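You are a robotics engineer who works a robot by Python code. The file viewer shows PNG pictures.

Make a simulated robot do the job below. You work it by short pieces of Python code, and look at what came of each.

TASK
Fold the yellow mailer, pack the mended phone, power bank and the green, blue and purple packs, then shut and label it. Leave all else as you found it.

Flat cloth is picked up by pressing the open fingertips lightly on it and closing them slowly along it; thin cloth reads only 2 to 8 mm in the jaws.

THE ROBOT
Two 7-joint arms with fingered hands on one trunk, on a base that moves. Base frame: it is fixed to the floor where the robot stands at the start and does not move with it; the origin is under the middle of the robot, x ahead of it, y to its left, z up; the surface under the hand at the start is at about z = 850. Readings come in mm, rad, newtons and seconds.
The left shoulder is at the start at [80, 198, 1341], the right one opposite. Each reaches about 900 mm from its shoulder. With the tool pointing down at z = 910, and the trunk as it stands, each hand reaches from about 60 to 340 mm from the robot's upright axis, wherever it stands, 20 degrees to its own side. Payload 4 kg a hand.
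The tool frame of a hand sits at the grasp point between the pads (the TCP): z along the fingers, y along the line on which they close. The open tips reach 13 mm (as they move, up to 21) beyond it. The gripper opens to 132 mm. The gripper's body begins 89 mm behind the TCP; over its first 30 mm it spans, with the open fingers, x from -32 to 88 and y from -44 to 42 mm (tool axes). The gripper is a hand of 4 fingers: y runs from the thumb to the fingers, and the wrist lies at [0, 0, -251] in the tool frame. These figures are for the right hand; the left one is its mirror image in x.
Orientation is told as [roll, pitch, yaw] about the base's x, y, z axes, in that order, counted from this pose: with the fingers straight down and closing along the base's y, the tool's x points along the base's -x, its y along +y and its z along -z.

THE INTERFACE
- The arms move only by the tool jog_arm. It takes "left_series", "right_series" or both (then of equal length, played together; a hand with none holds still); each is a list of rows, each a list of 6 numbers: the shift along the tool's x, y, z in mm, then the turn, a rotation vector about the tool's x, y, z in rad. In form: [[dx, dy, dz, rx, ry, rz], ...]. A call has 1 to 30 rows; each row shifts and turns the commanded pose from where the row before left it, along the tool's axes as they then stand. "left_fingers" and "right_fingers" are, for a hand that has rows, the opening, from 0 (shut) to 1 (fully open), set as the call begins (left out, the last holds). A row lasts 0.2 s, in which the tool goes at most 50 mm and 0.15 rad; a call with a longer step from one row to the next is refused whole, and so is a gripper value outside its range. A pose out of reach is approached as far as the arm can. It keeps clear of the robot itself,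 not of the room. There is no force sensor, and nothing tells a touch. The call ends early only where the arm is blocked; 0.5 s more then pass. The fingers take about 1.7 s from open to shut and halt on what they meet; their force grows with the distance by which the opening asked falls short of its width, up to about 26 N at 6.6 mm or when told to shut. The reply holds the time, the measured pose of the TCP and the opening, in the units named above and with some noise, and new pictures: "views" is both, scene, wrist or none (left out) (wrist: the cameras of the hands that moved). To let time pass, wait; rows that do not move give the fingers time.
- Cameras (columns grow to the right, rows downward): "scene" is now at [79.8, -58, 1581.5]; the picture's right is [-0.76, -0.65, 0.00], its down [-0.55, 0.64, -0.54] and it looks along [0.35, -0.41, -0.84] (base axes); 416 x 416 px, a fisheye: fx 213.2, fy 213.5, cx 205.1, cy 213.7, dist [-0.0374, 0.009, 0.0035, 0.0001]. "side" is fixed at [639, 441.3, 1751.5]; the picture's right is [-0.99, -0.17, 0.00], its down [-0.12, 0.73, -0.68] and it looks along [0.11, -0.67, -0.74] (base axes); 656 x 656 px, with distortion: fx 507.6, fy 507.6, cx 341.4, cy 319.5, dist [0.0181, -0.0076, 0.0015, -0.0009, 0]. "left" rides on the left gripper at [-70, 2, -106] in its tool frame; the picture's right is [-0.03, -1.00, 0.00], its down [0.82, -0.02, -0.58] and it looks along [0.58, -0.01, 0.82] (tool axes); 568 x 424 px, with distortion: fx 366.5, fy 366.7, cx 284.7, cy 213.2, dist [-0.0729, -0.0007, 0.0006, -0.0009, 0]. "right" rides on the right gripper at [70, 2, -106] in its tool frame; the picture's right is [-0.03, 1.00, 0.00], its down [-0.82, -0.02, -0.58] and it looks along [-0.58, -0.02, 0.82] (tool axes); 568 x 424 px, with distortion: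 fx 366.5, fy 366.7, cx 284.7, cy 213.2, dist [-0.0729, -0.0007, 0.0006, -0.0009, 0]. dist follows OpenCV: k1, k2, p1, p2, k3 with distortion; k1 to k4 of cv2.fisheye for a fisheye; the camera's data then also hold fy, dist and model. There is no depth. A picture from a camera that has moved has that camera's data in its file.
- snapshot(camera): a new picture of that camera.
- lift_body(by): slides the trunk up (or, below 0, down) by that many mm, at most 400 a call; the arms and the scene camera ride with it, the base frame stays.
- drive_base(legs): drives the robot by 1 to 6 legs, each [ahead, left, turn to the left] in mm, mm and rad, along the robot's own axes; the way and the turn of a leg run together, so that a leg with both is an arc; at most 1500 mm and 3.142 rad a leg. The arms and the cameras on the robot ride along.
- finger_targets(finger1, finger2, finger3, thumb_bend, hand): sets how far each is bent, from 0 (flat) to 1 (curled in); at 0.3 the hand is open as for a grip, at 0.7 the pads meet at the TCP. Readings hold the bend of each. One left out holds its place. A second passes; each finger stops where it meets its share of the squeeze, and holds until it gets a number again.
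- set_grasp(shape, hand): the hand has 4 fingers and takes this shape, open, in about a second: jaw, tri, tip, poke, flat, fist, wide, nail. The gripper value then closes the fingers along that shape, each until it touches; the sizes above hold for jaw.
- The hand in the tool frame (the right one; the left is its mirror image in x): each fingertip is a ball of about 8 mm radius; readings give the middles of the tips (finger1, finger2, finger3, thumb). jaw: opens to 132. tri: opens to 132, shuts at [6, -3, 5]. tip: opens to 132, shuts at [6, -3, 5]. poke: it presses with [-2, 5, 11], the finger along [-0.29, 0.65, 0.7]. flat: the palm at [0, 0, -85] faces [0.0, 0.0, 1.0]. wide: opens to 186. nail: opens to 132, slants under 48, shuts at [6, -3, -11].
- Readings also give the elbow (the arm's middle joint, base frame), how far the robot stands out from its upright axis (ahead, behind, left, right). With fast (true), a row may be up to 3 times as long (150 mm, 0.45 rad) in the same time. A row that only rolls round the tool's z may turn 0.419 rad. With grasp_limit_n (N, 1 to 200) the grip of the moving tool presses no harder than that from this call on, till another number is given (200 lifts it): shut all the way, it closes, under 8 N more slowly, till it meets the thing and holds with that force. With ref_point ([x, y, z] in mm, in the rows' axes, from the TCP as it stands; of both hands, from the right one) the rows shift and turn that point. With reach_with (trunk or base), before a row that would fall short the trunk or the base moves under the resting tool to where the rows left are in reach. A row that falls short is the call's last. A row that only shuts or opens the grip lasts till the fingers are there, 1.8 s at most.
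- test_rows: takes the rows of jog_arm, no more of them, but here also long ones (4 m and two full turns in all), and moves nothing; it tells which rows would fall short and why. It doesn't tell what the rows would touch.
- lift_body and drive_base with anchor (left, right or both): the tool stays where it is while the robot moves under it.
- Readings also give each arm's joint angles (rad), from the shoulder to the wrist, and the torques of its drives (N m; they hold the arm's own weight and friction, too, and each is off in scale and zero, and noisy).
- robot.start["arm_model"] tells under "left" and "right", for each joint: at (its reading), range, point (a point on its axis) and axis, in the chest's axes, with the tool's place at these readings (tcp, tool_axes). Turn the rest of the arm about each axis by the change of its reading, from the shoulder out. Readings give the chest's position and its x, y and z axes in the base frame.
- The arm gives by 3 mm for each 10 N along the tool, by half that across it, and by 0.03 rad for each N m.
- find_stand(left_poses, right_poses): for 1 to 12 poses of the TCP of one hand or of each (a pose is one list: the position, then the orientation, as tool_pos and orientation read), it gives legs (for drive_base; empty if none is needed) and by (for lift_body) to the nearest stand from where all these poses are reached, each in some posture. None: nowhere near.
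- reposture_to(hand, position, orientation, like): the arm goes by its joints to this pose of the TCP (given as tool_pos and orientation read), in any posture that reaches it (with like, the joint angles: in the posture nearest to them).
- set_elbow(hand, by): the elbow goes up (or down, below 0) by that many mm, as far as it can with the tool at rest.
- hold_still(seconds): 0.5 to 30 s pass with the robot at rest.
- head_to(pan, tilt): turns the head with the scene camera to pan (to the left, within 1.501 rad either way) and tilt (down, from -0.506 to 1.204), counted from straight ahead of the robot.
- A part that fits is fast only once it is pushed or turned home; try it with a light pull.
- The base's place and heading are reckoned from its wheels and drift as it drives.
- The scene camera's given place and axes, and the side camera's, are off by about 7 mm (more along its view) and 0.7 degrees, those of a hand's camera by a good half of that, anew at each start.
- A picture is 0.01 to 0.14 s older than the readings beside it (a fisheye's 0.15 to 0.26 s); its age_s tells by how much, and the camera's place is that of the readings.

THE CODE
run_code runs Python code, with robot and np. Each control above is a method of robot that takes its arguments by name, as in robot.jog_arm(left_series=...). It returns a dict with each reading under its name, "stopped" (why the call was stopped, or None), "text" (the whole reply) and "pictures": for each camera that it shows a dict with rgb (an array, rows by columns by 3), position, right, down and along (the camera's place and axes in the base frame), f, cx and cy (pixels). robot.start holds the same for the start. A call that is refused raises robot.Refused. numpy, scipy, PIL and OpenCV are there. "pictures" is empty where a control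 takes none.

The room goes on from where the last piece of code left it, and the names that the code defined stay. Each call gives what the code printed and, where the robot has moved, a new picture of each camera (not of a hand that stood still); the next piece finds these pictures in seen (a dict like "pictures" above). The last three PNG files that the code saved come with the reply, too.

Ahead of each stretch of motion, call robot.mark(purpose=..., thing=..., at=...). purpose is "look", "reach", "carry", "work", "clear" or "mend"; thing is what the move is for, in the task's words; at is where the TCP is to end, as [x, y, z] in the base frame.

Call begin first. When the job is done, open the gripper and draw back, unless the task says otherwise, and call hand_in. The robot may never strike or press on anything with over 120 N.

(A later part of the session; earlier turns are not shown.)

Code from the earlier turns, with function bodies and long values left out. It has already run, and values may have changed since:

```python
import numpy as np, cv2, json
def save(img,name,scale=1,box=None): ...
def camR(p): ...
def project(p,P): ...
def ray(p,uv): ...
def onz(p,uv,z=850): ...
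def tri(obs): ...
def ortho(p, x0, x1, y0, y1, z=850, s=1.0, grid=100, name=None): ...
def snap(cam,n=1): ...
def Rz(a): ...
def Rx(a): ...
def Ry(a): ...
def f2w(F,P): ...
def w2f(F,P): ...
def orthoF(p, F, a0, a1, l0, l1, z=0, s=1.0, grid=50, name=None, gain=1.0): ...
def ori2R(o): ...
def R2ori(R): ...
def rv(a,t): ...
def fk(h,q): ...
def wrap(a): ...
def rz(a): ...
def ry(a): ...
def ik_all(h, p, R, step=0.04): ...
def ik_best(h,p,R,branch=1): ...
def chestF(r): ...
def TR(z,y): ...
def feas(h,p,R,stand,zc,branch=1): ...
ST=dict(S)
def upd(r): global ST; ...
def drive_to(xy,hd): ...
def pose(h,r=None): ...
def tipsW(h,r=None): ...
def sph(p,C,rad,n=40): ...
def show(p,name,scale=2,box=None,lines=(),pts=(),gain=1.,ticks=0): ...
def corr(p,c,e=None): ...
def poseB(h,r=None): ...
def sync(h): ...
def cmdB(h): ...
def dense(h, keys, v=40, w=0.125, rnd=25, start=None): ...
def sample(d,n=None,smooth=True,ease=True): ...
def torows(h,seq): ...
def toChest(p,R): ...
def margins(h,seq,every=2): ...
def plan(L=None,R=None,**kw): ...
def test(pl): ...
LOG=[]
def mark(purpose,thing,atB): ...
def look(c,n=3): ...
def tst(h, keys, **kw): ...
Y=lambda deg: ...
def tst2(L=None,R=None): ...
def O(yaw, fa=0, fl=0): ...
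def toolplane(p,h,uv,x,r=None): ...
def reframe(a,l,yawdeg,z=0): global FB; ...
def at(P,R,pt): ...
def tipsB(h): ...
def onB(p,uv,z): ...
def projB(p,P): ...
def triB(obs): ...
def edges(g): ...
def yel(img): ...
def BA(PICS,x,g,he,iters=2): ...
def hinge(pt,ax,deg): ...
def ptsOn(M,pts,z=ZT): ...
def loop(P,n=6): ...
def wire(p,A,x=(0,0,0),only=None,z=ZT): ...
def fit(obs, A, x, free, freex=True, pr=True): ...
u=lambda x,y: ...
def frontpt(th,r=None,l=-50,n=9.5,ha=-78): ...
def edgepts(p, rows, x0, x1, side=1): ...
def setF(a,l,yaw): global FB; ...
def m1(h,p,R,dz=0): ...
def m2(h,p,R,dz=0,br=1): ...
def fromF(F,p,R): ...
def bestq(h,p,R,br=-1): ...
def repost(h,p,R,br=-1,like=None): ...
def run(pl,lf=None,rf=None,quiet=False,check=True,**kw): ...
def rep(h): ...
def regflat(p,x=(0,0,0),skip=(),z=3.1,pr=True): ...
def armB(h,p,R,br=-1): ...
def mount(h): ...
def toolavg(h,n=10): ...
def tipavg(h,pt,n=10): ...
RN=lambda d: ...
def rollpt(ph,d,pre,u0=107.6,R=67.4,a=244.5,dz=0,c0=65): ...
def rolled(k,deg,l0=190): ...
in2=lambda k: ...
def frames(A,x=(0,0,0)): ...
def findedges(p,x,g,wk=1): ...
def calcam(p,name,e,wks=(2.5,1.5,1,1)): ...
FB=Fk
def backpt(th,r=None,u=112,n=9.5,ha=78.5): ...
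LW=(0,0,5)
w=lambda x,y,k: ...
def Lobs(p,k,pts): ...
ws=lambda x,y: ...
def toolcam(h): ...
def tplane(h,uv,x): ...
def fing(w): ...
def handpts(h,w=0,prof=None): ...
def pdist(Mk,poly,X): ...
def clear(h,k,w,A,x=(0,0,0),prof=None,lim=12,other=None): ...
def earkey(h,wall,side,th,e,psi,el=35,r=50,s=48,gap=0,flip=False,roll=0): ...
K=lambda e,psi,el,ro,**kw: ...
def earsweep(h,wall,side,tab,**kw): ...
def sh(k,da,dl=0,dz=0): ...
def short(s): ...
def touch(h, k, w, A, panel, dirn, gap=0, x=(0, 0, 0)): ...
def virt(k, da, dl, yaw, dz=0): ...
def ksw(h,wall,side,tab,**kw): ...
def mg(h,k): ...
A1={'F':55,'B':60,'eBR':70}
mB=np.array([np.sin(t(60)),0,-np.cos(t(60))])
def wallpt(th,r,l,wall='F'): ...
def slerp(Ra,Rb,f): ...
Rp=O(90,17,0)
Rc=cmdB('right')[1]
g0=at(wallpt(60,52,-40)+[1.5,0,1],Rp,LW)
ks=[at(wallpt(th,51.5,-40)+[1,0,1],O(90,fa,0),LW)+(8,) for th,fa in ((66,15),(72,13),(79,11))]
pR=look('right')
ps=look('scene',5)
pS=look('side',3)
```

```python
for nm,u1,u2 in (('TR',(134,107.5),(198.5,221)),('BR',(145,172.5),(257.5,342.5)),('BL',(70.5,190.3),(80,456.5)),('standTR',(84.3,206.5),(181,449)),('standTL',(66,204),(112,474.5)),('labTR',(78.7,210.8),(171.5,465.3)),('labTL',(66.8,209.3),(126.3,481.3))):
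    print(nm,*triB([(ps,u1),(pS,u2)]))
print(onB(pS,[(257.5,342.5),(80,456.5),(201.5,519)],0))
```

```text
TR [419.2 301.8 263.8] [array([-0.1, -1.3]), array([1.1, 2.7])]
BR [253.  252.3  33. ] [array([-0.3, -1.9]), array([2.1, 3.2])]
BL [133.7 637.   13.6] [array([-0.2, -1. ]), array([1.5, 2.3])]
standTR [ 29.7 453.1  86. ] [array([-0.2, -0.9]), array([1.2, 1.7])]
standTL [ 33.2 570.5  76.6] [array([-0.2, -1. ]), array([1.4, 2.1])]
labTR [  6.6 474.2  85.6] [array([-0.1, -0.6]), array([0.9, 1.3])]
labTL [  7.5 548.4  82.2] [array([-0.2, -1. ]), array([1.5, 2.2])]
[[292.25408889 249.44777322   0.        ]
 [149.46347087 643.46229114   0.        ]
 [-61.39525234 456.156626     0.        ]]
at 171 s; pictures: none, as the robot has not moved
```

```python
A1={'F':74,'B':59,'eBR':70}
tabB=[(0,59,8,44,.3,2.5,55,51),(30,66,10,39,.2,0,52,49),(60,70,18,35,0,0,51,48),(90,68,32,34,0,0,50,48),(136,68,58,32,0,0,50,48)]
sw=earsweep('left','B',1,tabB)
k0=touch('left',earkey('left','B',1,59,0,8,45,roll=.3,r=55,s=54),0,A1,'eBL',mB,8)
pc,Rc=cmdB('left')
ks=[(pc+[0,0,28],Rc,14),(np.array([70,250,75.]),slerp(Rc,k0[1],.5)),(k0[0]+[5,42,30],k0[1])]
pl=plan(L=ks,w=0.14)
for k in pl['left']: print(k[0].round(0),m2('left',*k,0,-1),clear('left',k,0,A1))
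print(k0[0].round(0),clear('left',k0,0,A1))
for e,th,k in sw: print(e,k[0].round(0),m2('left',*k,0,-1),'|',clear('left',k,0,{**A1,'B':th,'eBL':e},other=(cmdB('right'),0)))
print(short(tst2(L=ks+[k0]+[k for _,_,k in sw])))
```

```text
[  5. 244.  15.] 0.32[j5 0.9 j6 -2.4 j7 -2.7 ph 1.6-1.9] IL:f1.0 -1.3, table:f1.0 1.6
[  5. 244.  28.] 0.36[j5 1.0 j6 -2.5 j7 -2.6 ph 1.6-1.9] 
[  5. 244.  39.] 0.36[j5 0.9 j6 -2.4 j7 -2.6 ph 1.6-2.0] 
[  8. 244.  48.] 0.45[j5 0.9 j6 -2.4 j7 -2.5 ph 1.6-2.0] 
[ 16. 245.  55.] 0.41[j5 0.9 j6 -2.4 j7 -2.4 ph 1.6-1.9] 
[ 27. 247.  62.] 0.35[j5 1.0 j6 -2.5 j7 -2.2 ph 1.6-1.8] 
[ 39. 248.  68.] 0.27[j5 1.0 j6 -2.5 j7 -2.1 ph 1.5-1.7] 
[ 52. 249.  72.] 0.25[j5 1.1 j6 -2.5 j7 -2.0 ph 1.4-1.7] 
[ 64. 250.  75.] 0.26[j5 1.1 j6 -2.5 j7 -1.8 ph 1.4-1.6] 
[ 75. 250.  75.] 0.21[j5 1.2 j6 -2.6 j7 -1.7 ph 1.4-1.6] 
[ 85. 248.  75.] 0.18[j5 1.3 j6 -2.7 j7 -1.5 ph 1.4-1.5] 
[ 96. 245.  74.] 0.15[j5 1.4 j6 -2.7 j7 -1.3 ph 1.4-1.5] 
[107. 241.  72.] 0.12[j5 1.5 j6 -2.7 j7 -1.2 ph 1.4-1.4] 
[118. 236.  70.] 0.14[j5 1.5 j6 -2.7 j7 -1.1 ph 1.3-1.4] 
[130. 230.  66.] 0.19[j5 1.5 j6 -2.7 j7 -1.0 ph 1.3-1.4] 
[140. 224.  62.] 0.24[j5 1.6 j6 -2.6 j7 -0.9 ph 1.2-1.3] 
[144. 222.  60.] 0.24[j5 1.6 j6 -2.6 j7 -0.9 ph 1.2-1.3] 
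[139. 180.  30.] table:f3.0 6.4, eBL:f1.0.75 7.6
0.0 [131. 177.  34.] 0.29[j5 1.6 j6 -2.6 j7 -0.9 ph 1.2-1.4] | eBL:f1.0.75 -1.1, dL:f1.2 8.6, table:f3.0 10.5
12.0 [118. 178.  40.] 0.28[j5 1.6 j6 -2.6 j7 -0.8 ph 1.2-1.4] | eBL:f1.0.75 -1.2, dL:f1.2 11.9
24.0 [104. 177.  45.] 0.27[j5 1.7 j6 -2.6 j7 -0.8 ph 1.2-1.4] | eBL:f1.0.75 -1.1
36.0 [ 92. 174.  49.] 0.31[j5 1.7 j6 -2.6 j7 -0.8 ph 1.3-1.5] | eBL:f1.0.75 -0.3
48.0 [ 81. 169.  52.] 0.34[j5 1.7 j6 -2.5 j7 -0.7 ph 1.3-1.5] | eBL:f1.0 0.1
60.0 [ 72. 163.  54.] 0.41[j5 1.7 j6 -2.5 j7 -0.8 ph 1.2-1.6] | eBL:f1.0 0.1
72.0 [ 65. 156.  56.] 0.45[j5 1.7 j6 -2.4 j7 -0.7 ph 1.2-1.7] | eBL:f1.0 0.1
84.0 [ 61. 148.  58.] 0.47[j5 1.6 j6 -2.4 j7 -0.6 ph 1.3-1.7] | eBL:f1.0 0.1
96.0 [ 58. 139.  59.] 0.55[j5 1.6 j6 -2.3 j7 -0.5 ph 1.4-1.8] | eBL:f1.0 0.1
108.0 [ 56. 130.  60.] 0.60[j5 1.6 j6 -2.3 j7 -0.4 ph 1.4-1.8] | eBL:f1.0 0.1
120.0 [ 56. 120.  60.] 0.68[j5 1.5 j6 -2.1 j7 -0.3 ph 1.4-1.8] | eBL:f1.0 0.1
132.0 [ 58. 112.  59.] 0.61[j5 1.3 j6 -1.9 j7 -0.3 ph 1.5-1.8] | eBL:f1.0 0.1
136.0 [ 59. 109.  58.] 0.59[j5 1.3 j6 -1.9 j7 -0.3 ph 1.5-1.8] | eBL:f1.0 0.1
 row 14 (row 14: the arm would meet the robot's body; short by 10.0 mm and 0.122 ra
at 171 s; pictures: scene, side
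```

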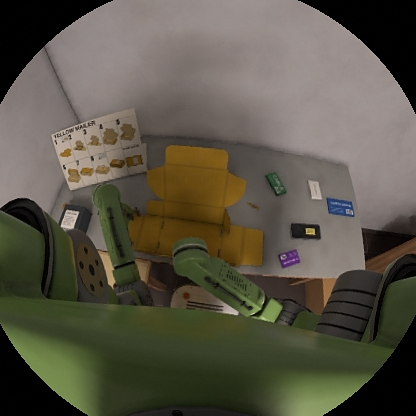

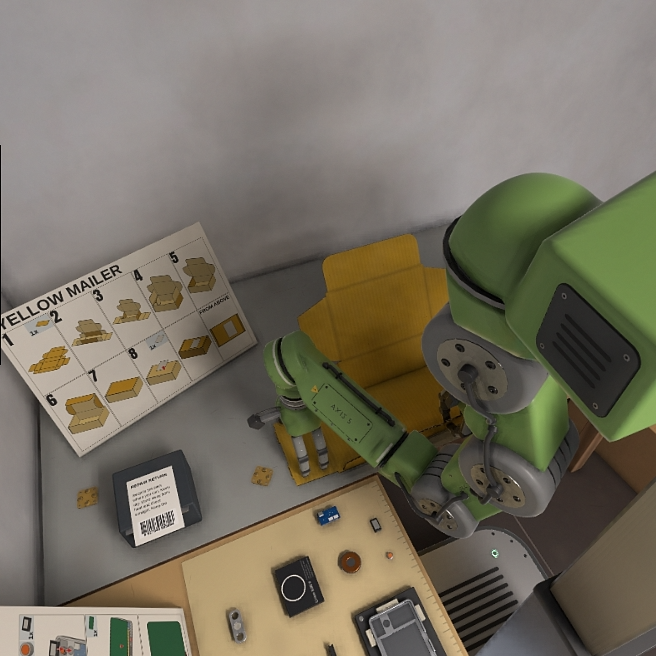

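```python
mark('reach','yellow mailer: back left ear',k0[0])
pr_,Rr_=cmdB('right')
run(plan(L=[(pc+[0,0,24],Rc,14)],R=[(pr_+[0.5,0,-2.5],Rr_)]),quiet=True)
run(plan(L=ks[1:],w=0.14),lf=0)
pL=look('left');show(pL,'b.png',1.8,lines=wire(pL,A1),gain=1.3,ticks=50);rep('right')
```

```text
left at [142.6 222.8  60.7] err [-1.1  1.   1.1] rot [ 0.002 -0.001  0.005] w 0.1 q [ 0.57  0.71  0.44  0.05  1.43 -2.44 -1.06] chest 1386.3
right at [-86.1 -39.2  54.3] err [-0.3  0.8 -1.3] rot [-0.001 -0.001 -0.   ] w 0.6 q [-1.13 -0.51  0.66  1.78  0.67 -2.32 -1.23] chest 1386.3
at 177 s; pictures: scene, left, side, b.png
```

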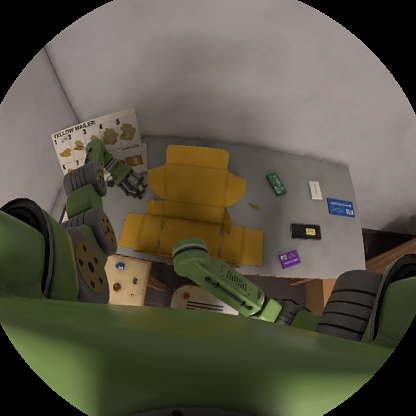

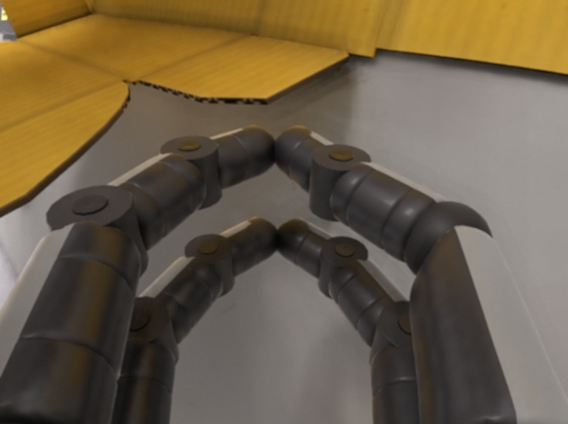

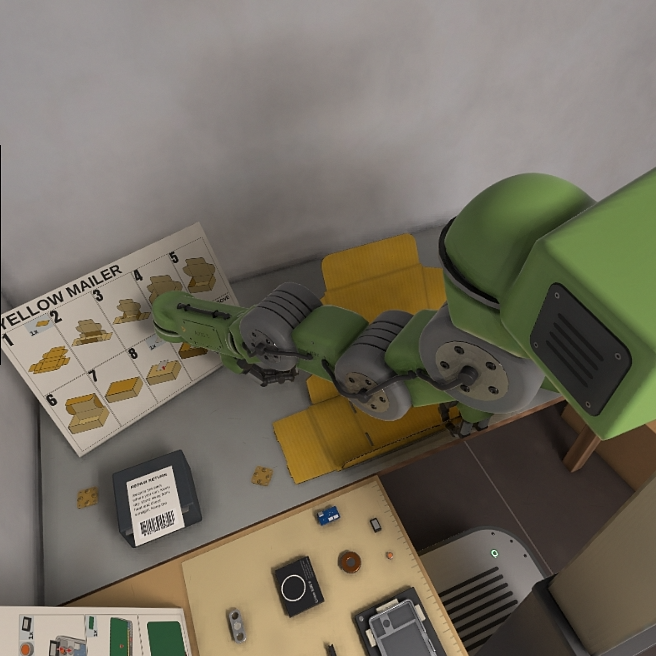

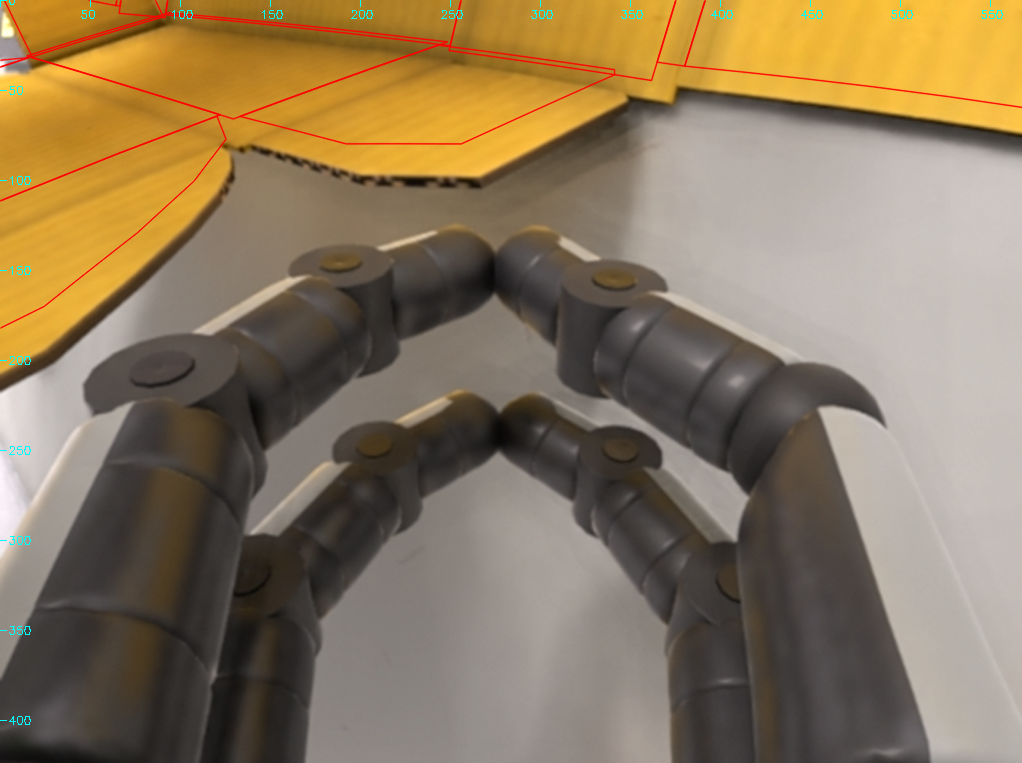

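```python
pR=look('right');pS=look('side')
show(pS,'a.png',5,box=(260,380,480,500),ticks=20,lines=wire(pS,A1))
show(pR,'c.png',1.8,lines=wire(pR,A1),gain=1.3,ticks=50)
obs=[(pL,'eBL',(136.5,189.7),(267,99.5)),(pL,'eBL',(149,165),(198,97.5)),(pL,'eBL',(82.5,189.7),(348,54)),(pL,'AL',(78,197),(374.5,56)),(pL,'B',(153,117),(135,81)),(pL,'IL',((73.5,205),(70.6,279.4)),(565,72.5)),(pL,'base',((-70,119.5),(70,119.5)),(262,3))]
A2,x2=fit(obs,A1,np.zeros(3),['B'])
show(pL,'b.png',1.8,lines=wire(pL,A2,x2),gain=1.3,ticks=50)
```

```text
x [6.  6.2 0.4] {'B': 58.1} res [-1.6 -1.2  1.9  0.4  3.9 -0.9 -3.8  1.  -0.1  0.5 -0.3  0.7]
at 177 s; pictures: a.png, c.png, b.png
```

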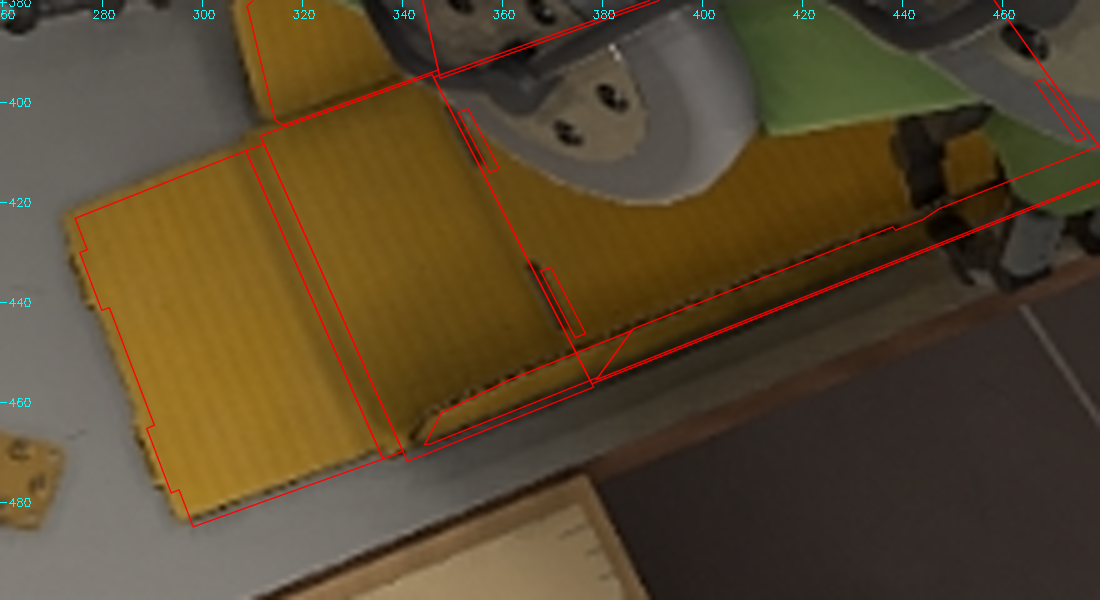

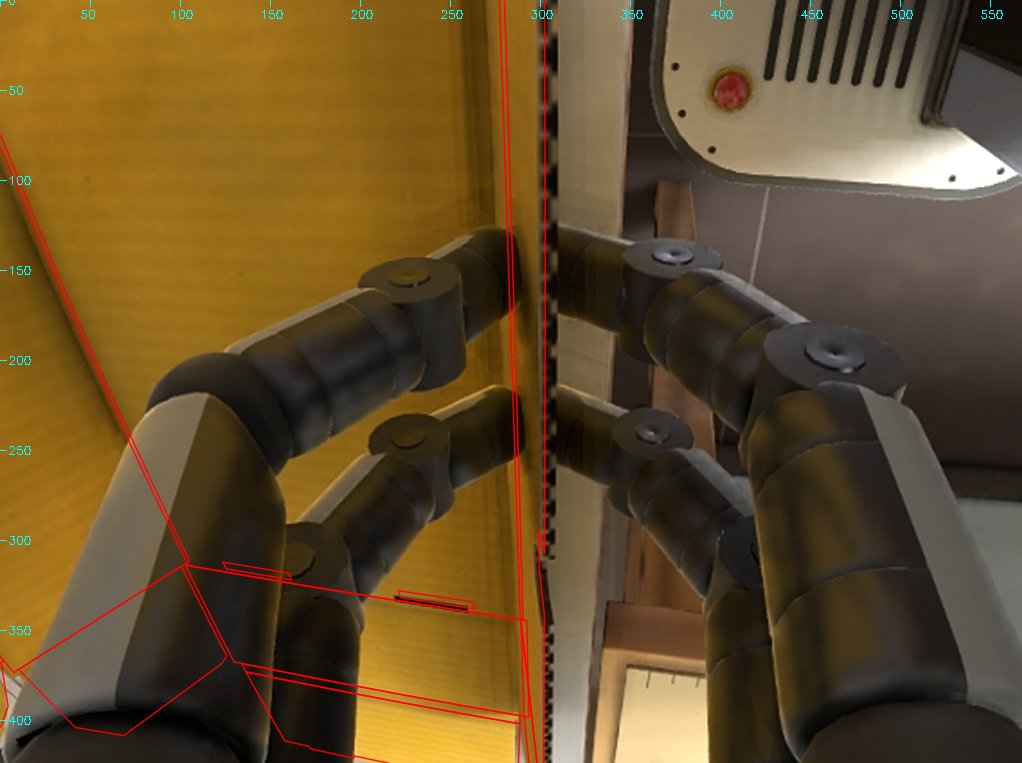

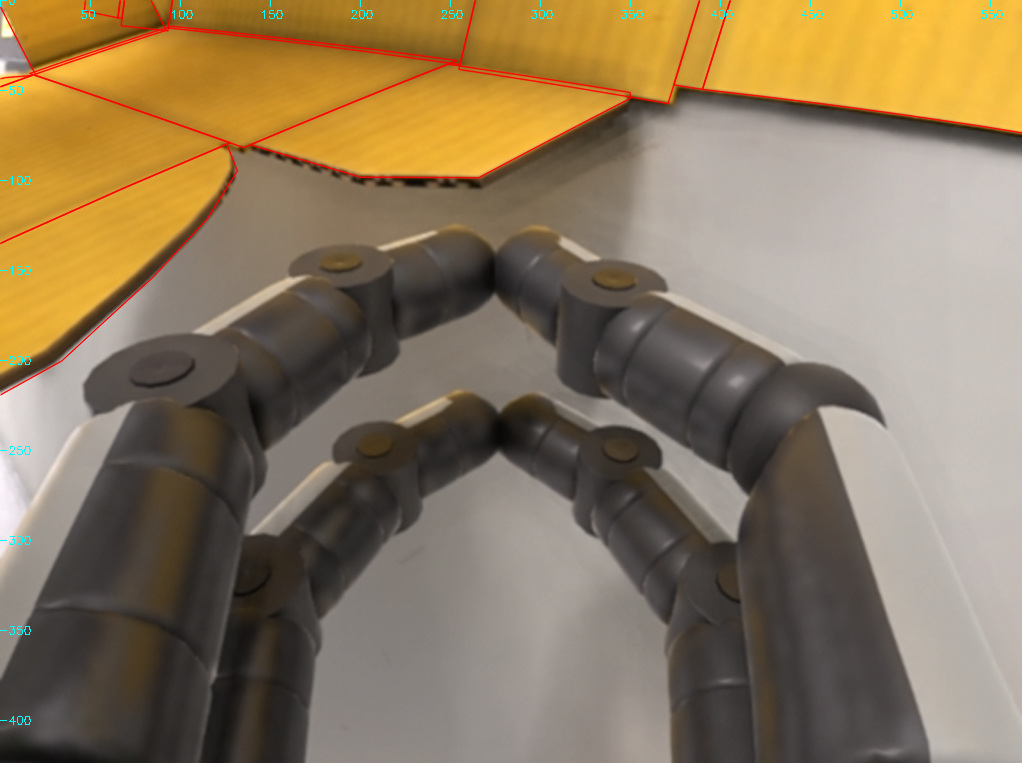

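```python
reframe(5,5.5,0)
A1={'F':72,'B':58,'eBR':70}
k0=touch('left',earkey('left','B',1,58,0,8,45,roll=.3,r=56,s=54),0,A1,'eBL',mB,8)
tabB=[(0,58,8,44,.3,2.5,56,51),(30,66,10,39,.2,0,52,49),(60,70,18,35,0,0,51,48),(90,68,32,34,0,0,50,48),(136,68,58,32,0,0,50,48)]
sw=earsweep('left','B',1,tabB)
pl=plan(L=[(k0[0]+[3,20,11],k0[1],22),(k0[0],k0[1],14)]+[(k[0],k[1],14) for e,_,k in sw])
for k in pl['left'][:6]: print(k[0].round(0),clear('left',k,0,A1))
print(len(pl['left']),robot.test_rows(left_series=torows('left',pl['left']))['text'][:400])
```

```text
[140. 212.  54.] 
[143. 200.  41.] eBL:f1.0 9.3
[142. 186.  32.] table:f3.0 8.7, eBL:f1.0.5 9.4
[137. 178.  31.] eBL:f1.0.75 4.7, table:f3.0 7.5, dL:f1.2 9.8
[125. 178.  37.] eBL:f1.0.5 -8.2, dL:f1.2 10.1
[113. 178.  43.] eBL:th.0.25 -2.2
16 every row is in reach
left fingertips at the last pose, as now bent (base frame): [[698.0, -175.0, 913.0], [734.0, -174.0, 905.0], [732.0, -163.0, 896.0], [696.0, -165.0, 904.0]]
at 177 s; pictures: scene, side
```

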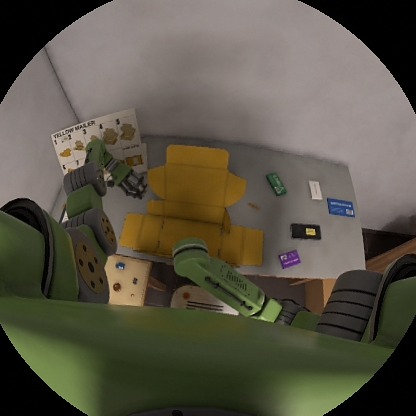

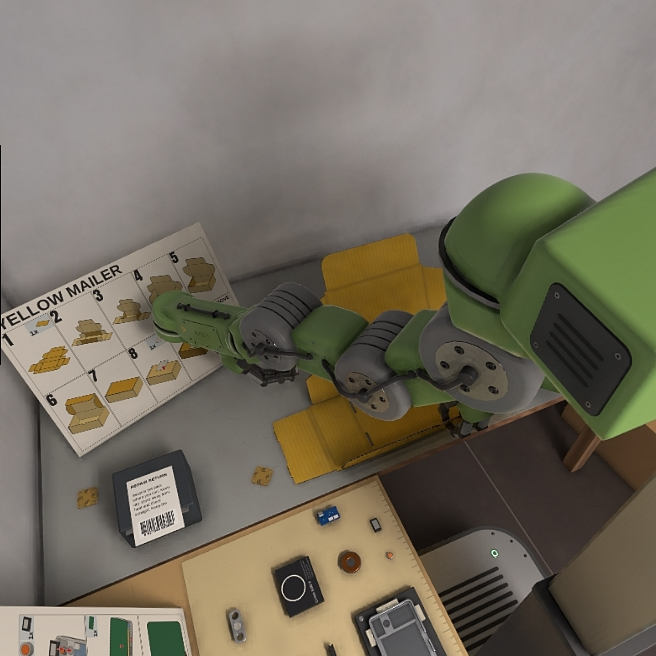

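```python
mark('work','yellow mailer: back left ear',sw[-1][2][0])
pl=plan(L=[(k0[0]+[3,20,11],k0[1],18),(k0[0],k0[1],12)]+[(k[0],k[1],12) for e,_,k in sw])
run(pl)
pL=look('left');show(pL,'b.png',1.8,lines=wire(pL,{**A1,'B':62,'eBL':125}),gain=1.3,ticks=50)
```

```text
STOPPED: stopped in row 14 (left hand): the arm was blocked (arm near the robot's body); the commanded pose is now the measured one
left at [ 60.  145.2  58.8] err [ 1.4 36.3  0.5] rot [-0.146  0.025 -0.434] w 0.1 q [ 0.7  -0.62  1.43  0.62  1.53 -2.21 -0.73] chest 1384.9
Traceback (most recent call last):
  File "code114", line 4, in <module>
    run(pl)
    ~~~^^^^
  File "code39", line 17, in run
    raise RuntimeError(str(r['stopped'])+str(bad))
RuntimeError: stopped in row 14 (left hand): the arm was blocked (arm near the robot's body); the commanded pose is now the measured one[]
at 181 s; pictures: scene, left, side
```

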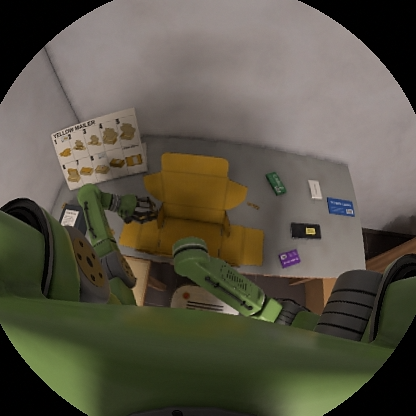

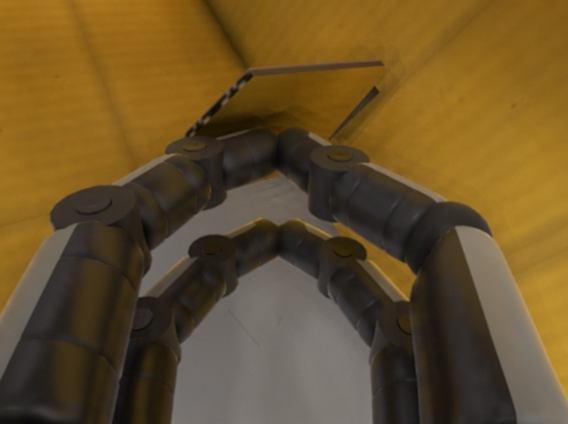

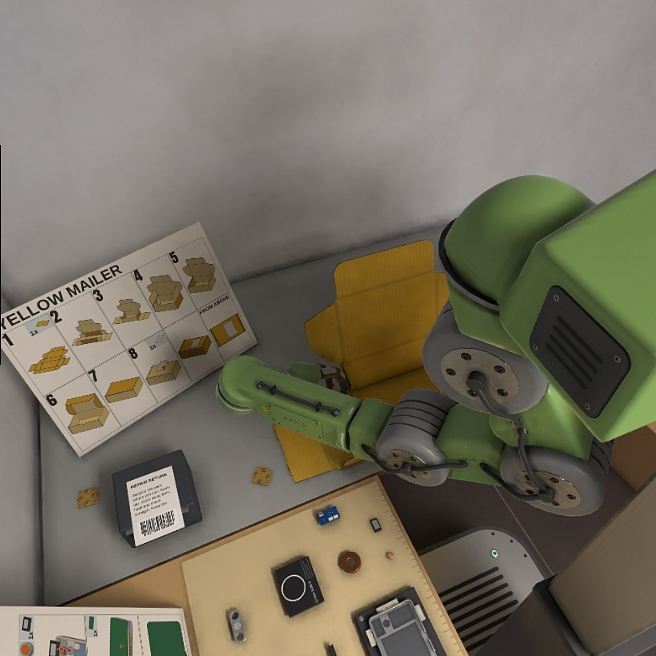

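```python
def null(h,k):
    pc,Rc=toChest(*k)
    for mgn,q in sorted([x[:2] for x in ik_all(h,pc,Rc,0.03) if x[1][5]<0 and x[0]>0],key=lambda x:x[1][1:4].sum()):
        tp,Rt,pts,axs=fk(h,q);print('%.2f'%mgn,q.round(2),'j3',pts[2].round(),'j4',pts[3].round())
null('left',cmdB('left'));q=np.array(ST['left_joint angles']);print(q,fk('left',q)[2][2:4].round())
```

```text
0.00 [ 0.7  -0.65  1.65  0.31  1.44 -2.08 -0.89] j3 [   1.  133. -134.] j4 [ 125.  237. -193.]
0.06 [ 0.7  -0.65  1.6   0.4   1.46 -2.11 -0.85] j3 [   1.  134. -134.] j4 [ 122.  235. -202.]
0.12 [ 0.7  -0.64  1.54  0.48  1.49 -2.15 -0.81] j3 [   2.  134. -135.] j4 [ 120.  233. -210.]
0.18 [ 0.7  -0.63  1.48  0.56  1.51 -2.18 -0.76] j3 [   3.  135. -136.] j4 [ 118.  232. -219.]
0.24 [ 0.7  -0.61  1.42  0.64  1.54 -2.22 -0.72] j3 [   5.  136. -137.] j4 [ 116.  230. -228.]
0.31 [ 0.7  -0.6   1.35  0.72  1.57 -2.25 -0.68] j3 [   7.  138. -139.] j4 [ 115.  229. -237.]
0.38 [ 0.7  -0.57  1.27  0.8   1.59 -2.29 -0.63] j3 [   9.  140. -141.] j4 [ 113.  227. -246.]
0.46 [ 0.7  -0.55  1.2   0.88  1.63 -2.33 -0.59] j3 [  12.  142. -143.] j4 [ 112.  226. -255.]
0.49 [ 0.7  -0.52  1.12  0.96  1.66 -2.37 -0.54] j3 [  16.  145. -146.] j4 [ 111.  226. -264.]
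0.45 [ 0.7  -0.48  1.03  1.04  1.69 -2.41 -0.49] j3 [  20.  149. -149.] j4 [ 110.  225. -274.]
0.41 [ 0.7  -0.44  0.93  1.13  1.73 -2.45 -0.43] j3 [  24.  153. -152.] j4 [ 110.  224. -283.]
0.37 [ 0.7  -0.39  0.83  1.21  1.77 -2.49 -0.38] j3 [  30.  157. -155.] j4 [ 109.  224. -292.]
0.33 [ 0.7  -0.34  0.72  1.3   1.81 -2.54 -0.32] j3 [  36.  163. -158.] j4 [ 109.  224. -301.]
0.28 [ 0.7  -0.28  0.59  1.4   1.86 -2.58 -0.26] j3 [  43.  169. -161.] j4 [ 109.  224. -310.]
0.23 [ 0.7  -0.2   0.44  1.51  1.91 -2.63 -0.2 ] j3 [  53.  177. -164.] j4 [ 109.  224. -319.]
0.18 [ 0.7  -0.11  0.24  1.64  1.97 -2.69 -0.13] j3 [  65.  187. -167.] j4 [ 110.  225. -329.]
[ 0.702 -0.623  1.433  0.623  1.531 -2.21  -0.733] [[   4.  135. -136.]
 [ 116.  230. -226.]]
at 181 s; pictures: none, as the robot has not moved
```

```python
upd(robot.set_elbow(hand='left',by=-70));rep('left')
run(plan(L=[(k[0],k[1],12) for e,_,k in sw if e>=96]))
pL=look('left');show(pL,'b.png',1.8,lines=wire(pL,{**A1,'B':62,'eBL':125}),gain=1.3,ticks=50)
```

```text
left at [ 59.6 144.8  58.3] err [-0.3 -0.4 -0.5] rot [0.001 0.001 0.001] w 0.1 q [ 0.7  -0.62  1.42  0.64  1.54 -2.22 -0.72] chest 1382.3
STOPPED: stopped in row 4 (right hand): the arm was blocked; the commanded pose is now the measured one
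left at [ 60.1 143.5  60.7] err [ 1.6 34.6  2.4] rot [-0.135  0.025 -0.42 ] w 0.1 q [ 0.7  -0.65  1.43  0.68  1.54 -2.22 -0.7 ] chest 1379.6
Traceback (most recent call last):
  File "code116", line 3, in <module>
    run(plan(L=[(k[0],k[1],12) for e,_,k in sw if e>=96]))
    ~~~^^^^^^^^^^^^^^^^^^^^^^^^^^^^^^^^^^^^^^^^^^^^^^^^^^^
  File "code39", line 17, in run
    raise RuntimeError(str(r['stopped'])+str(bad))
RuntimeError: stopped in row 4 (right hand): the arm was blocked; the commanded pose is now the measured one[]
at 186 s; pictures: scene, side
```

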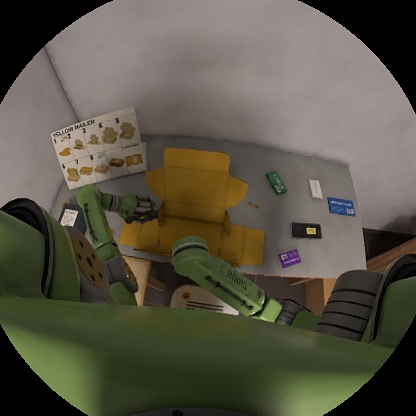

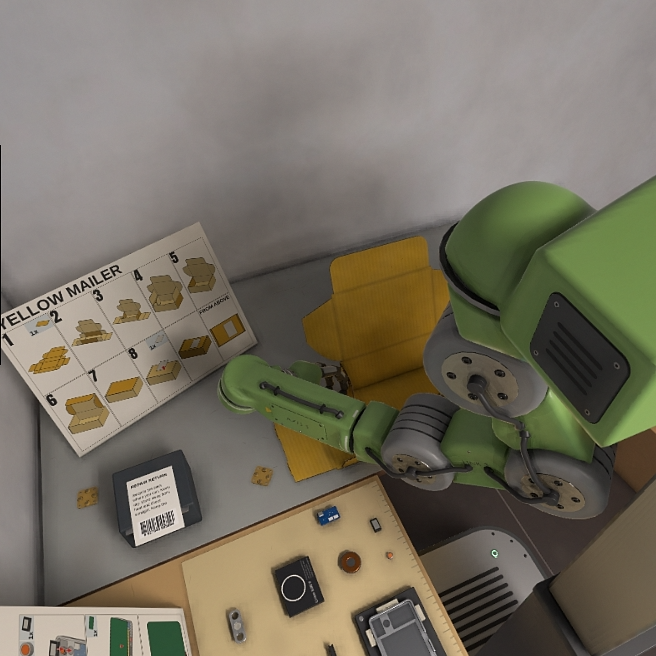

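```python
for r in LOG[-4:]:
    print(r['time'],r['stopped'],w2f(FB,r['right_tool_pos']).round(1),r['right_joint angles'],r['right_joint torques'],r['chest position'],r['right_gripper_width'])
print(LOG[-1]['text'])
rep('right');print(cmdB('right')[0])
pR=look('right');show(pR,'c.png',1.8,lines=wire(pR,A1),gain=1.3,ticks=50)
pL=look('left');show(pL,'b.png',1.8,lines=wire(pL,{**A1,'B':70,'eBL':80}),gain=1.3,ticks=50)
```

```text
173.1 None [-91.3 -44.9  54.4] [-1.126, -0.539, 0.712, 1.738, 0.656, -2.292, -1.246] [0.78, 4.58, 7.53, 4.56, -0.03, -0.34, 0.12] [333.3, 68.2, 1388.2] 0.5
177.3 None [-91.1 -44.7  54.3] [-1.129, -0.508, 0.656, 1.78, 0.672, -2.32, -1.229] [0.84, 4.7, 6.97, 4.18, 0.02, -0.19, 0.07] [336.3, 69.2, 1386.3] 0.6
181.2 stopped in row 14 (left hand): the arm was blocked (arm near the robot's body); the commanded pose is now the measured one [-90.8 -45.   54.2] [-1.126, -0.522, 0.682, 1.765, 0.674, -2.321, -1.229] [0.89, 4.57, 7.65, 4.42, 0.25, 0.05, 0.08] [335.5, 67.8, 1384.9] 0.5
185.7 stopped in row 4 (right hand): the arm was blocked; the commanded pose is now the measured one [-91.1 -46.   54.2] [-1.124, -0.527, 0.698, 1.768, 0.688, -2.34, -1.215] [0.11, 5.26, 8.44, 5.34, 0.1, 0.02, -0.1] [335.1, 68.6, 1379.6] 0.5
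time: 185.7
left_tool_pos: [745.7, -148.2, 910.7]
left_orientation: [0.757, -0.315, 2.725]
left_gripper_width: 0.1
left_shape: jaw
left_bend: [0.71, 0.71, 0.71, 0.7]
left_fingertips: [[-18.2, 6.3, 4.6], [17.6, 4.3, 6.2], [18.0, -6.4, 6.0], [-18.6, -4.8, 4.9]]
left_joint angles: [0.698, -0.646, 1.433, 0.677, 1.539, -2.22, -0.696]
left_joint torques: [-2.11, 3.27, 12.9, 6.11, 0.99, 0.35, -0.02]
left_elbow: [584.9, 89.7, 1155.7]
right_tool_pos: [505.2, -117.9, 904.2]
right_orientation: [-0.193, 0.0, 0.545]
right_gripper_width: 0.5
right_shape: jaw
right_bend: [0.7, 0.7, 0.72, 0.72]
right_fingertips: [[18.1, 7.7, 3.9], [-17.2, 7.9, 4.5], [-17.5, -3.0, 4.2], [18.7, -3.9, 3.3]]
right_joint angles: [-1.124, -0.527, 0.698, 1.768, 0.688, -2.34, -1.215]
right_joint torques: [0.11, 5.26, 8.44, 5.34, 0.1, 0.02, -0.1]
right_elbow: [181.3, -98.2, 1076.0]
left joints allow a turn about the tool's z of: [2.793, -3.84]
trunk travel left (down, up): [-790.0, 50.0]
robot x, y, heading: [333.0, 72.8, -1.033]
stands out: [441.0, 275.0, 466.0, 356.0]
chest position: [335.1, 68.6, 1379.6]
chest axes: [[0.5095, -0.8605, -0.001], [0.8605, 0.5095, -0.0008], [0.0012, -0.0004, 1.0]]
head pan, tilt: [0.148, 1.148]
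stopped in row 4 (right hand): the arm was blocked; the commanded pose is now the measured one
right at [-91.1 -46.   54.2] err [-0.3 -0.5 -1.4] rot [-0.    -0.001 -0.003] w 0.5 q [-1.12 -0.53  0.7   1.77  0.69 -2.34 -1.22] chest 1379.6
[-90.78070824 -45.5         55.56193586]
at 186 s; pictures: c.png, b.png
```

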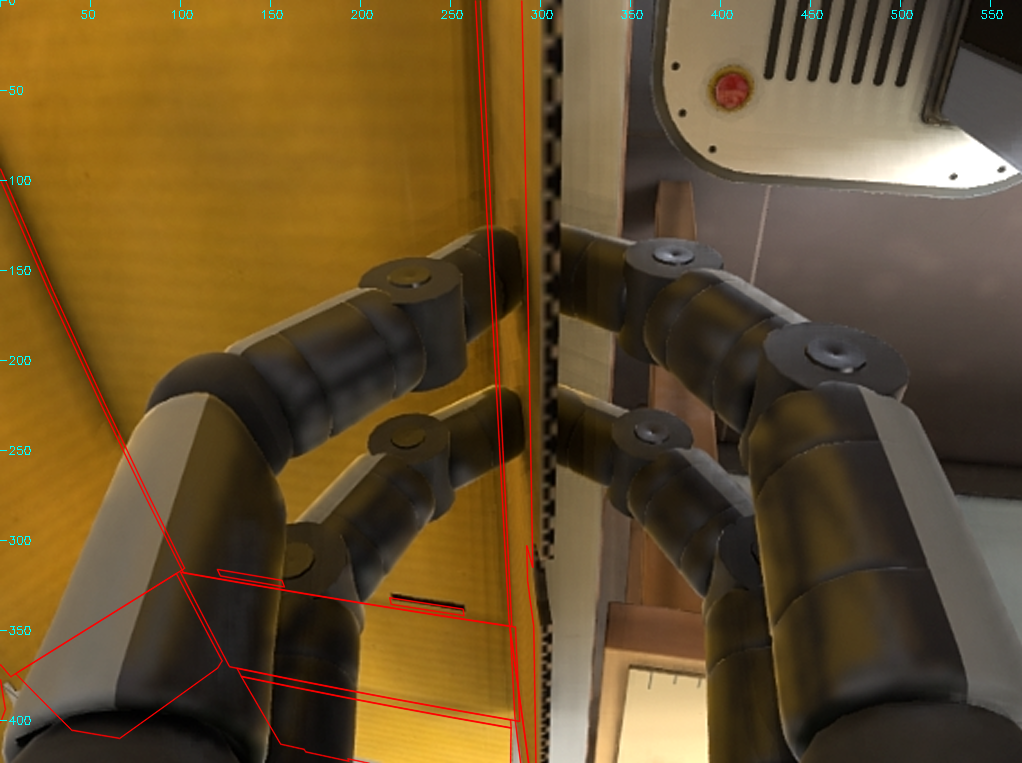

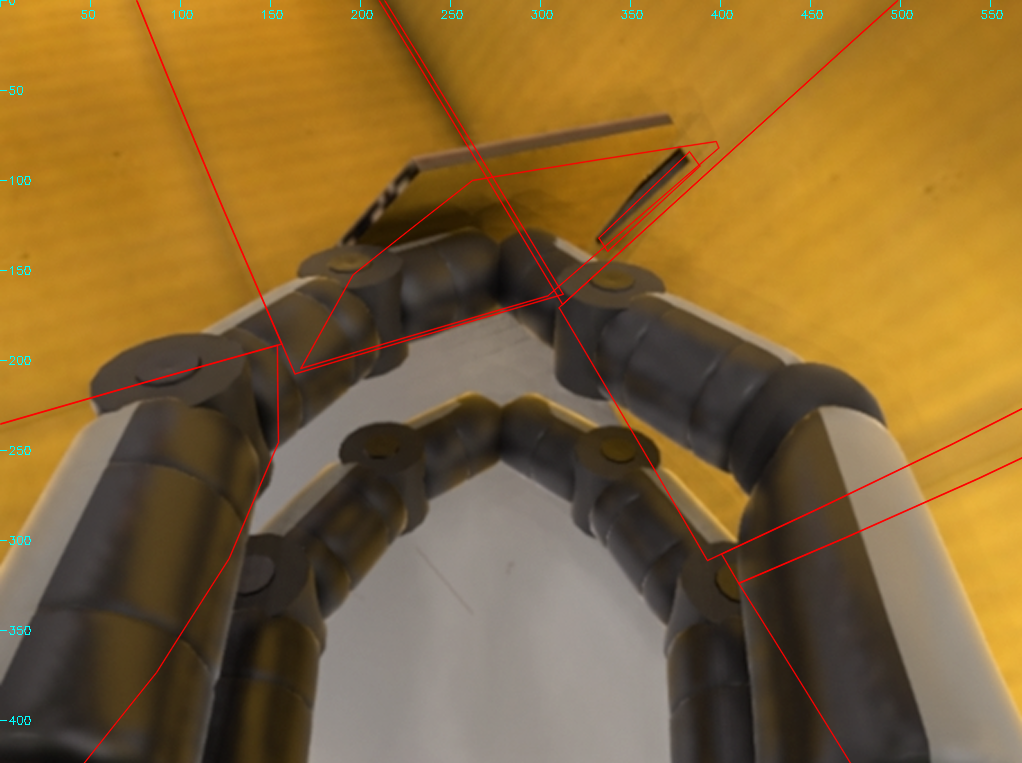

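```python
ps=look('scene',5)
im=orthoF(ps,FB,-130,420,-760,350,s=1.1,name='a.png',gain=1.2)
D=np.array([62,-54,0.])
pl_,Rl_=cmdB('left');pr_,Rr_=cmdB('right')
pl=plan(L=[(pl_+D,Rl_,14)],R=[(pr_+D*0.15+[0,0,1.5],Rr_,14),(pr_+D*0.85+[0,0,1.5],Rr_,14),(pr_+D+[0,0,-0.5],Rr_,14)])
print(robot.test_rows(left_series=torows('left',pl['left']),right_series=torows('right',pl['right']))['text'][:400])
for e,th,k in sw[-5::2]:
    print(e);null('left',(k[0]+D,k[1]))
```

```text
every row is in reach
left fingertips at the last pose, as now bent (base frame): [[713.0, -229.0, 916.0], [744.0, -243.0, 904.0], [745.0, -235.0, 897.0], [714.0, -220.0, 909.0]]
right fingertips at the last pose, as now bent (base frame): [[472.0, -202.0, 899.0], [502.0, -184.0, 899.0], [509.0, -194.0, 902.0], [477.0, -213.0, 903.0]]
96.0
0.01 [ 0.46 -0.63  1.65  0.34  1.36 -1.81 -0.8 ] j3 [ -10.  154. -136.] j4 [ 135.  227. -194.]
0.07 [ 0.46 -0.63  1.59  0.42  1.38 -1.83 -0.77] j3 [ -10.  155. -136.] j4 [ 132.  225. -202.]
0.13 [ 0.46 -0.62  1.53  0.5   1.39 -1.86 -0.73] j3 [  -9.  155. -137.] j4 [ 130.  224. -211.]
0.19 [ 0.46 -0.61  1.47  0.58  1.4  -1.89 -0.7 ] j3 [  -7.  156. -138.] j4 [ 128.  223. -220.]
0.26 [ 0.46 -0.59  1.4   0.66  1.42 -1.92 -0.66] j3 [  -5.  157. -139.] j4 [ 126.  222. -229.]
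0.33 [ 0.46 -0.57  1.33  0.74  1.43 -1.95 -0.62] j3 [  -3.  158. -141.] j4 [ 124.  221. -238.]
0.40 [ 0.46 -0.55  1.26  0.82  1.45 -1.98 -0.59] j3 [   0.  160. -143.] j4 [ 123.  220. -247.]
0.48 [ 0.46 -0.52  1.18  0.9   1.47 -2.01 -0.55] j3 [   4.  161. -146.] j4 [ 122.  220. -256.]
0.56 [ 0.46 -0.49  1.1   0.98  1.49 -2.04 -0.51] j3 [   8.  163. -148.] j4 [ 121.  219. -265.]
0.65 [ 0.46 -0.45  1.01  1.06  1.5  -2.08 -0.47] j3 [  13.  166. -151.] j4 [ 120.  219. -275.]
0.74 [ 0.46 -0.41  0.91  1.15  1.53 -2.11 -0.43] j3 [  19.  169. -154.] j4 [ 119.  219. -284.]
0.72 [ 0.46 -0.36  0.81  1.24  1.55 -2.14 -0.39] j3 [  25.  172. -157.] j4 [ 119.  219. -293.]
0.69 [ 0.46 -0.31  0.69  1.33  1.57 -2.17 -0.35] j3 [  33.  176. -160.] j4 [ 119.  219. -302.]
0.66 [ 0.46 -0.25  0.56  1.43  1.6  -2.21 -0.31] j3 [  42.  180. -163.] j4 [ 120.  219. -311.]
0.62 [ 0.46 -0.17  0.4   1.54  1.62 -2.24 -0.26] j3 [  54.  186. -166.] j4 [ 120.  219. -321.]
0.59 [ 0.46 -0.06  0.18  1.67  1.65 -2.27 -0.22] j3 [  70.  194. -168.] j4 [ 121.  219. -330.]
120.0
0.05 [ 0.37 -0.93  1.61  0.76  1.2  -1.55 -0.64] j3 [ -47.  150. -101.] j4 [  78.  198. -209.]
0.12 [ 0.37 -0.9   1.54  0.83  1.2  -1.58 -0.61] j3 [ -44.  151. -104.] j4 [  76.  197. -218.]
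0.19 [ 0.37 -0.87  1.47  0.91  1.21 -1.61 -0.58] j3 [ -41.  152. -108.] j4 [  74.  197. -227.]
0.26 [ 0.37 -0.84  1.4   0.98  1.22 -1.64 -0.54] j3 [ -38.  154. -112.] j4 [  73.  196. -236.]
0.34 [ 0.37 -0.81  1.32  1.05  1.23 -1.67 -0.51] j3 [ -35.  155. -116.] j4 [  72.  196. -245.]
0.38 [ 0.37 -0.77  1.24  1.12  1.24 -1.7  -0.48] j3 [ -30.  157. -121.] j4 [  71.  195. -254.]
0.42 [ 0.37 -0.73  1.16  1.19  1.25 -1.73 -0.45] j3 [ -26.  158. -125.] j4 [  70.  195. -263.]
0.47 [ 0.37 -0.69  1.07  1.27  1.26 -1.76 -0.41] j3 [ -20.  161. -130.] j4 [  69.  195. -272.]
0.51 [ 0.37 -0.64  0.97  1.34  1.27 -1.79 -0.38] j3 [ -14.  163. -135.] j4 [  69.  195. -282.]
0.57 [ 0.37 -0.58  0.87  1.42  1.28 -1.82 -0.35] j3 [  -8.  165. -140.] j4 [  69.  195. -291.]
0.63 [ 0.37 -0.53  0.76  1.5   1.3  -1.85 -0.31] j3 [   0.  168. -145.] j4 [  70.  195. -300.]
0.69 [ 0.37 -0.46  0.64  1.59  1.31 -1.88 -0.28] j3 [   9.  172. -150.] j4 [  70.  195. -309.]
0.77 [ 0.37 -0.39  0.5   1.69  1.33 -1.91 -0.24] j3 [  20.  176. -156.] j4 [  71.  195. -318.]
0.77 [ 0.37 -0.29  0.32  1.8   1.34 -1.94 -0.2 ] j3 [  33.  181. -161.] j4 [  72.  196. -327.]
0.51 [ 0.37 -0.15  0.06  1.96  1.36 -1.98 -0.17] j3 [  55.  189. -166.] j4 [  74.  196. -337.]
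136.0
0.03 [ 0.26 -1.07  1.62  0.89  1.03 -1.31 -0.53] j3 [-64. 161. -80.] j4 [  51.  191. -204.]
0.10 [ 0.26 -1.04  1.55  0.96  1.03 -1.34 -0.5 ] j3 [-61. 162. -85.] j4 [  49.  191. -213.]
0.14 [ 0.26 -1.01  1.48  1.03  1.03 -1.37 -0.47] j3 [-59. 162. -90.] j4 [  47.  190. -222.]
0.18 [ 0.26 -0.97  1.41  1.09  1.03 -1.4  -0.44] j3 [-55. 163. -95.] j4 [  45.  190. -231.]
0.22 [ 0.26 -0.93  1.33  1.16  1.04 -1.43 -0.41] j3 [ -52.  164. -100.] j4 [  44.  189. -241.]
0.26 [ 0.26 -0.89  1.25  1.23  1.04 -1.46 -0.38] j3 [ -47.  165. -106.] j4 [  43.  189. -250.]
0.31 [ 0.26 -0.85  1.17  1.3   1.05 -1.49 -0.35] j3 [ -43.  166. -111.] j4 [  42.  189. -259.]
0.35 [ 0.26 -0.8   1.08  1.36  1.06 -1.53 -0.32] j3 [ -37.  168. -117.] j4 [  42.  189. -268.]
0.40 [ 0.26 -0.75  0.99  1.44  1.06 -1.56 -0.29] j3 [ -32.  169. -123.] j4 [  42.  189. -277.]
0.46 [ 0.26 -0.69  0.89  1.51  1.07 -1.59 -0.26] j3 [ -25.  171. -129.] j4 [  42.  189. -287.]
0.52 [ 0.26 -0.63  0.79  1.59  1.08 -1.62 -0.23] j3 [ -17.  173. -135.] j4 [  42.  189. -296.]
0.58 [ 0.26 -0.57  0.67  1.67  1.09 -1.65 -0.2 ] j3 [  -9.  175. -142.] j4 [  43.  189. -305.]
0.66 [ 0.26 -0.49  0.54  1.76  1.1  -1.69 -0.17] j3 [   2.  178. -148.] j4 [  44.  189. -314.]
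0.70 [ 0.26 -0.41  0.38  1.86  1.11 -1.72 -0.14] j3 [  15.  182. -154.] j4 [  45.  189. -323.]
0.57 [ 0.26 -0.29  0.15  1.99  1.13 -1.75 -0.11] j3 [  33.  186. -161.] j4 [  46.  190. -332.]
at 186 s; pictures: scene, side, a.png
```

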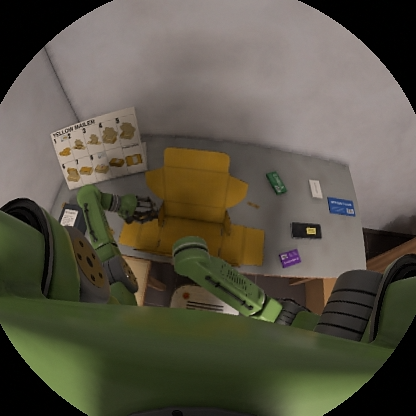

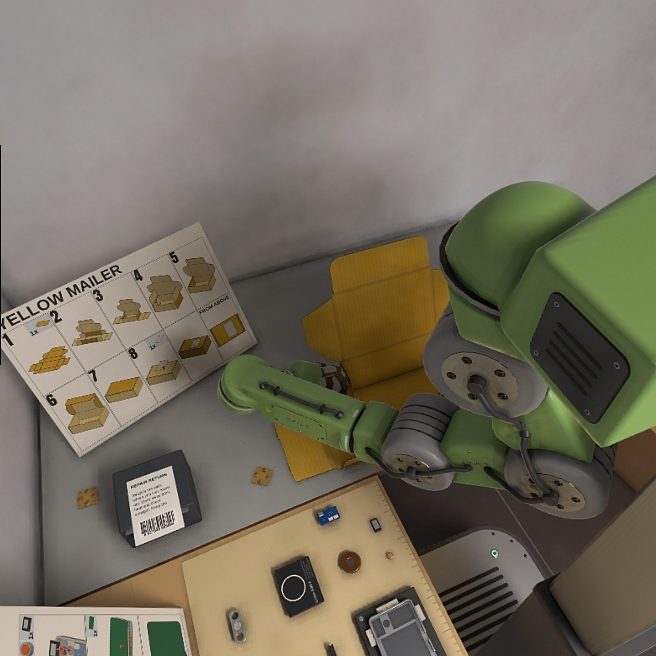

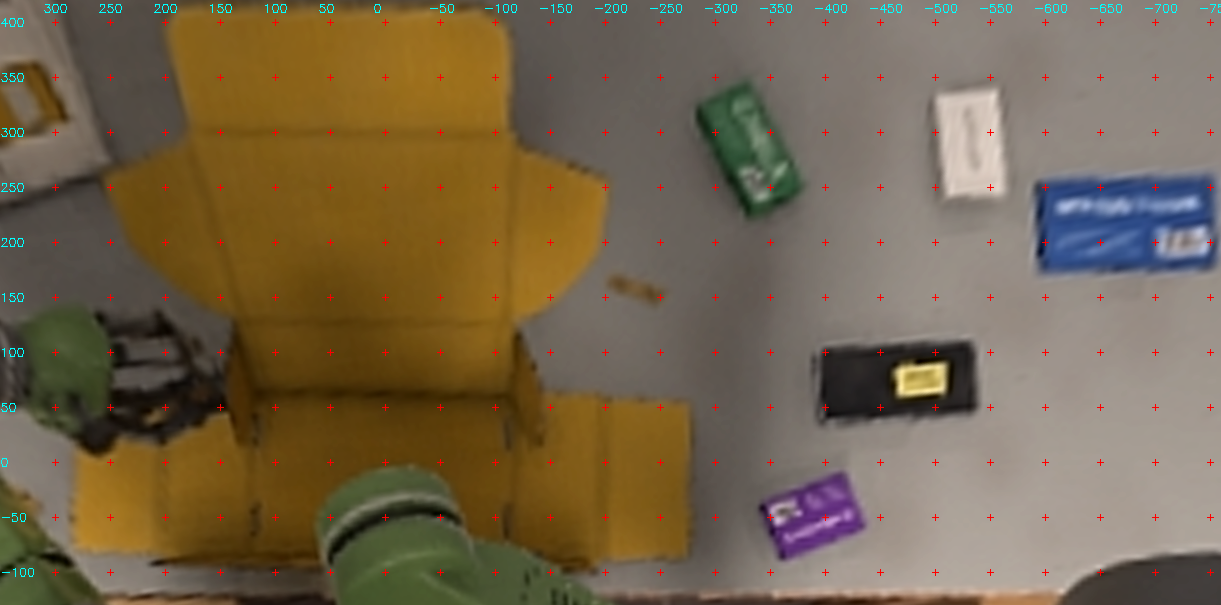

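```python
mark('carry','yellow mailer',pr_+D)
run(pl)
reframe(D[0],D[1],0)
pL=look('left');show(pL,'b.png',1.8,lines=wire(pL,{**A1,'B':62,'eBL':84}),gain=1.3,ticks=50)
pS=look('side');show(pS,'a.png',4,box=(280,310,520,480),ticks=20,lines=wire(pS,{**A1,'B':62,'eBL':84}))
```

```text
left at [121.1  89.3  60.9] err [-1.  -0.2  0.2] rot [ 0.001  0.004 -0.008] w 0.1 q [ 0.47 -0.51  1.34  0.65  1.46 -2.01 -0.64] chest 1380.1
right at [-28.8 -98.1  54.8] err [ 0.   1.4 -0.3] rot [ 0.002 -0.    -0.   ] w 0.5 q [-0.82 -0.53  0.65  1.83  0.68 -2.28 -1.55] chest 1380.1
at 188 s; pictures: scene, right, left, side, b.png, a.png
```

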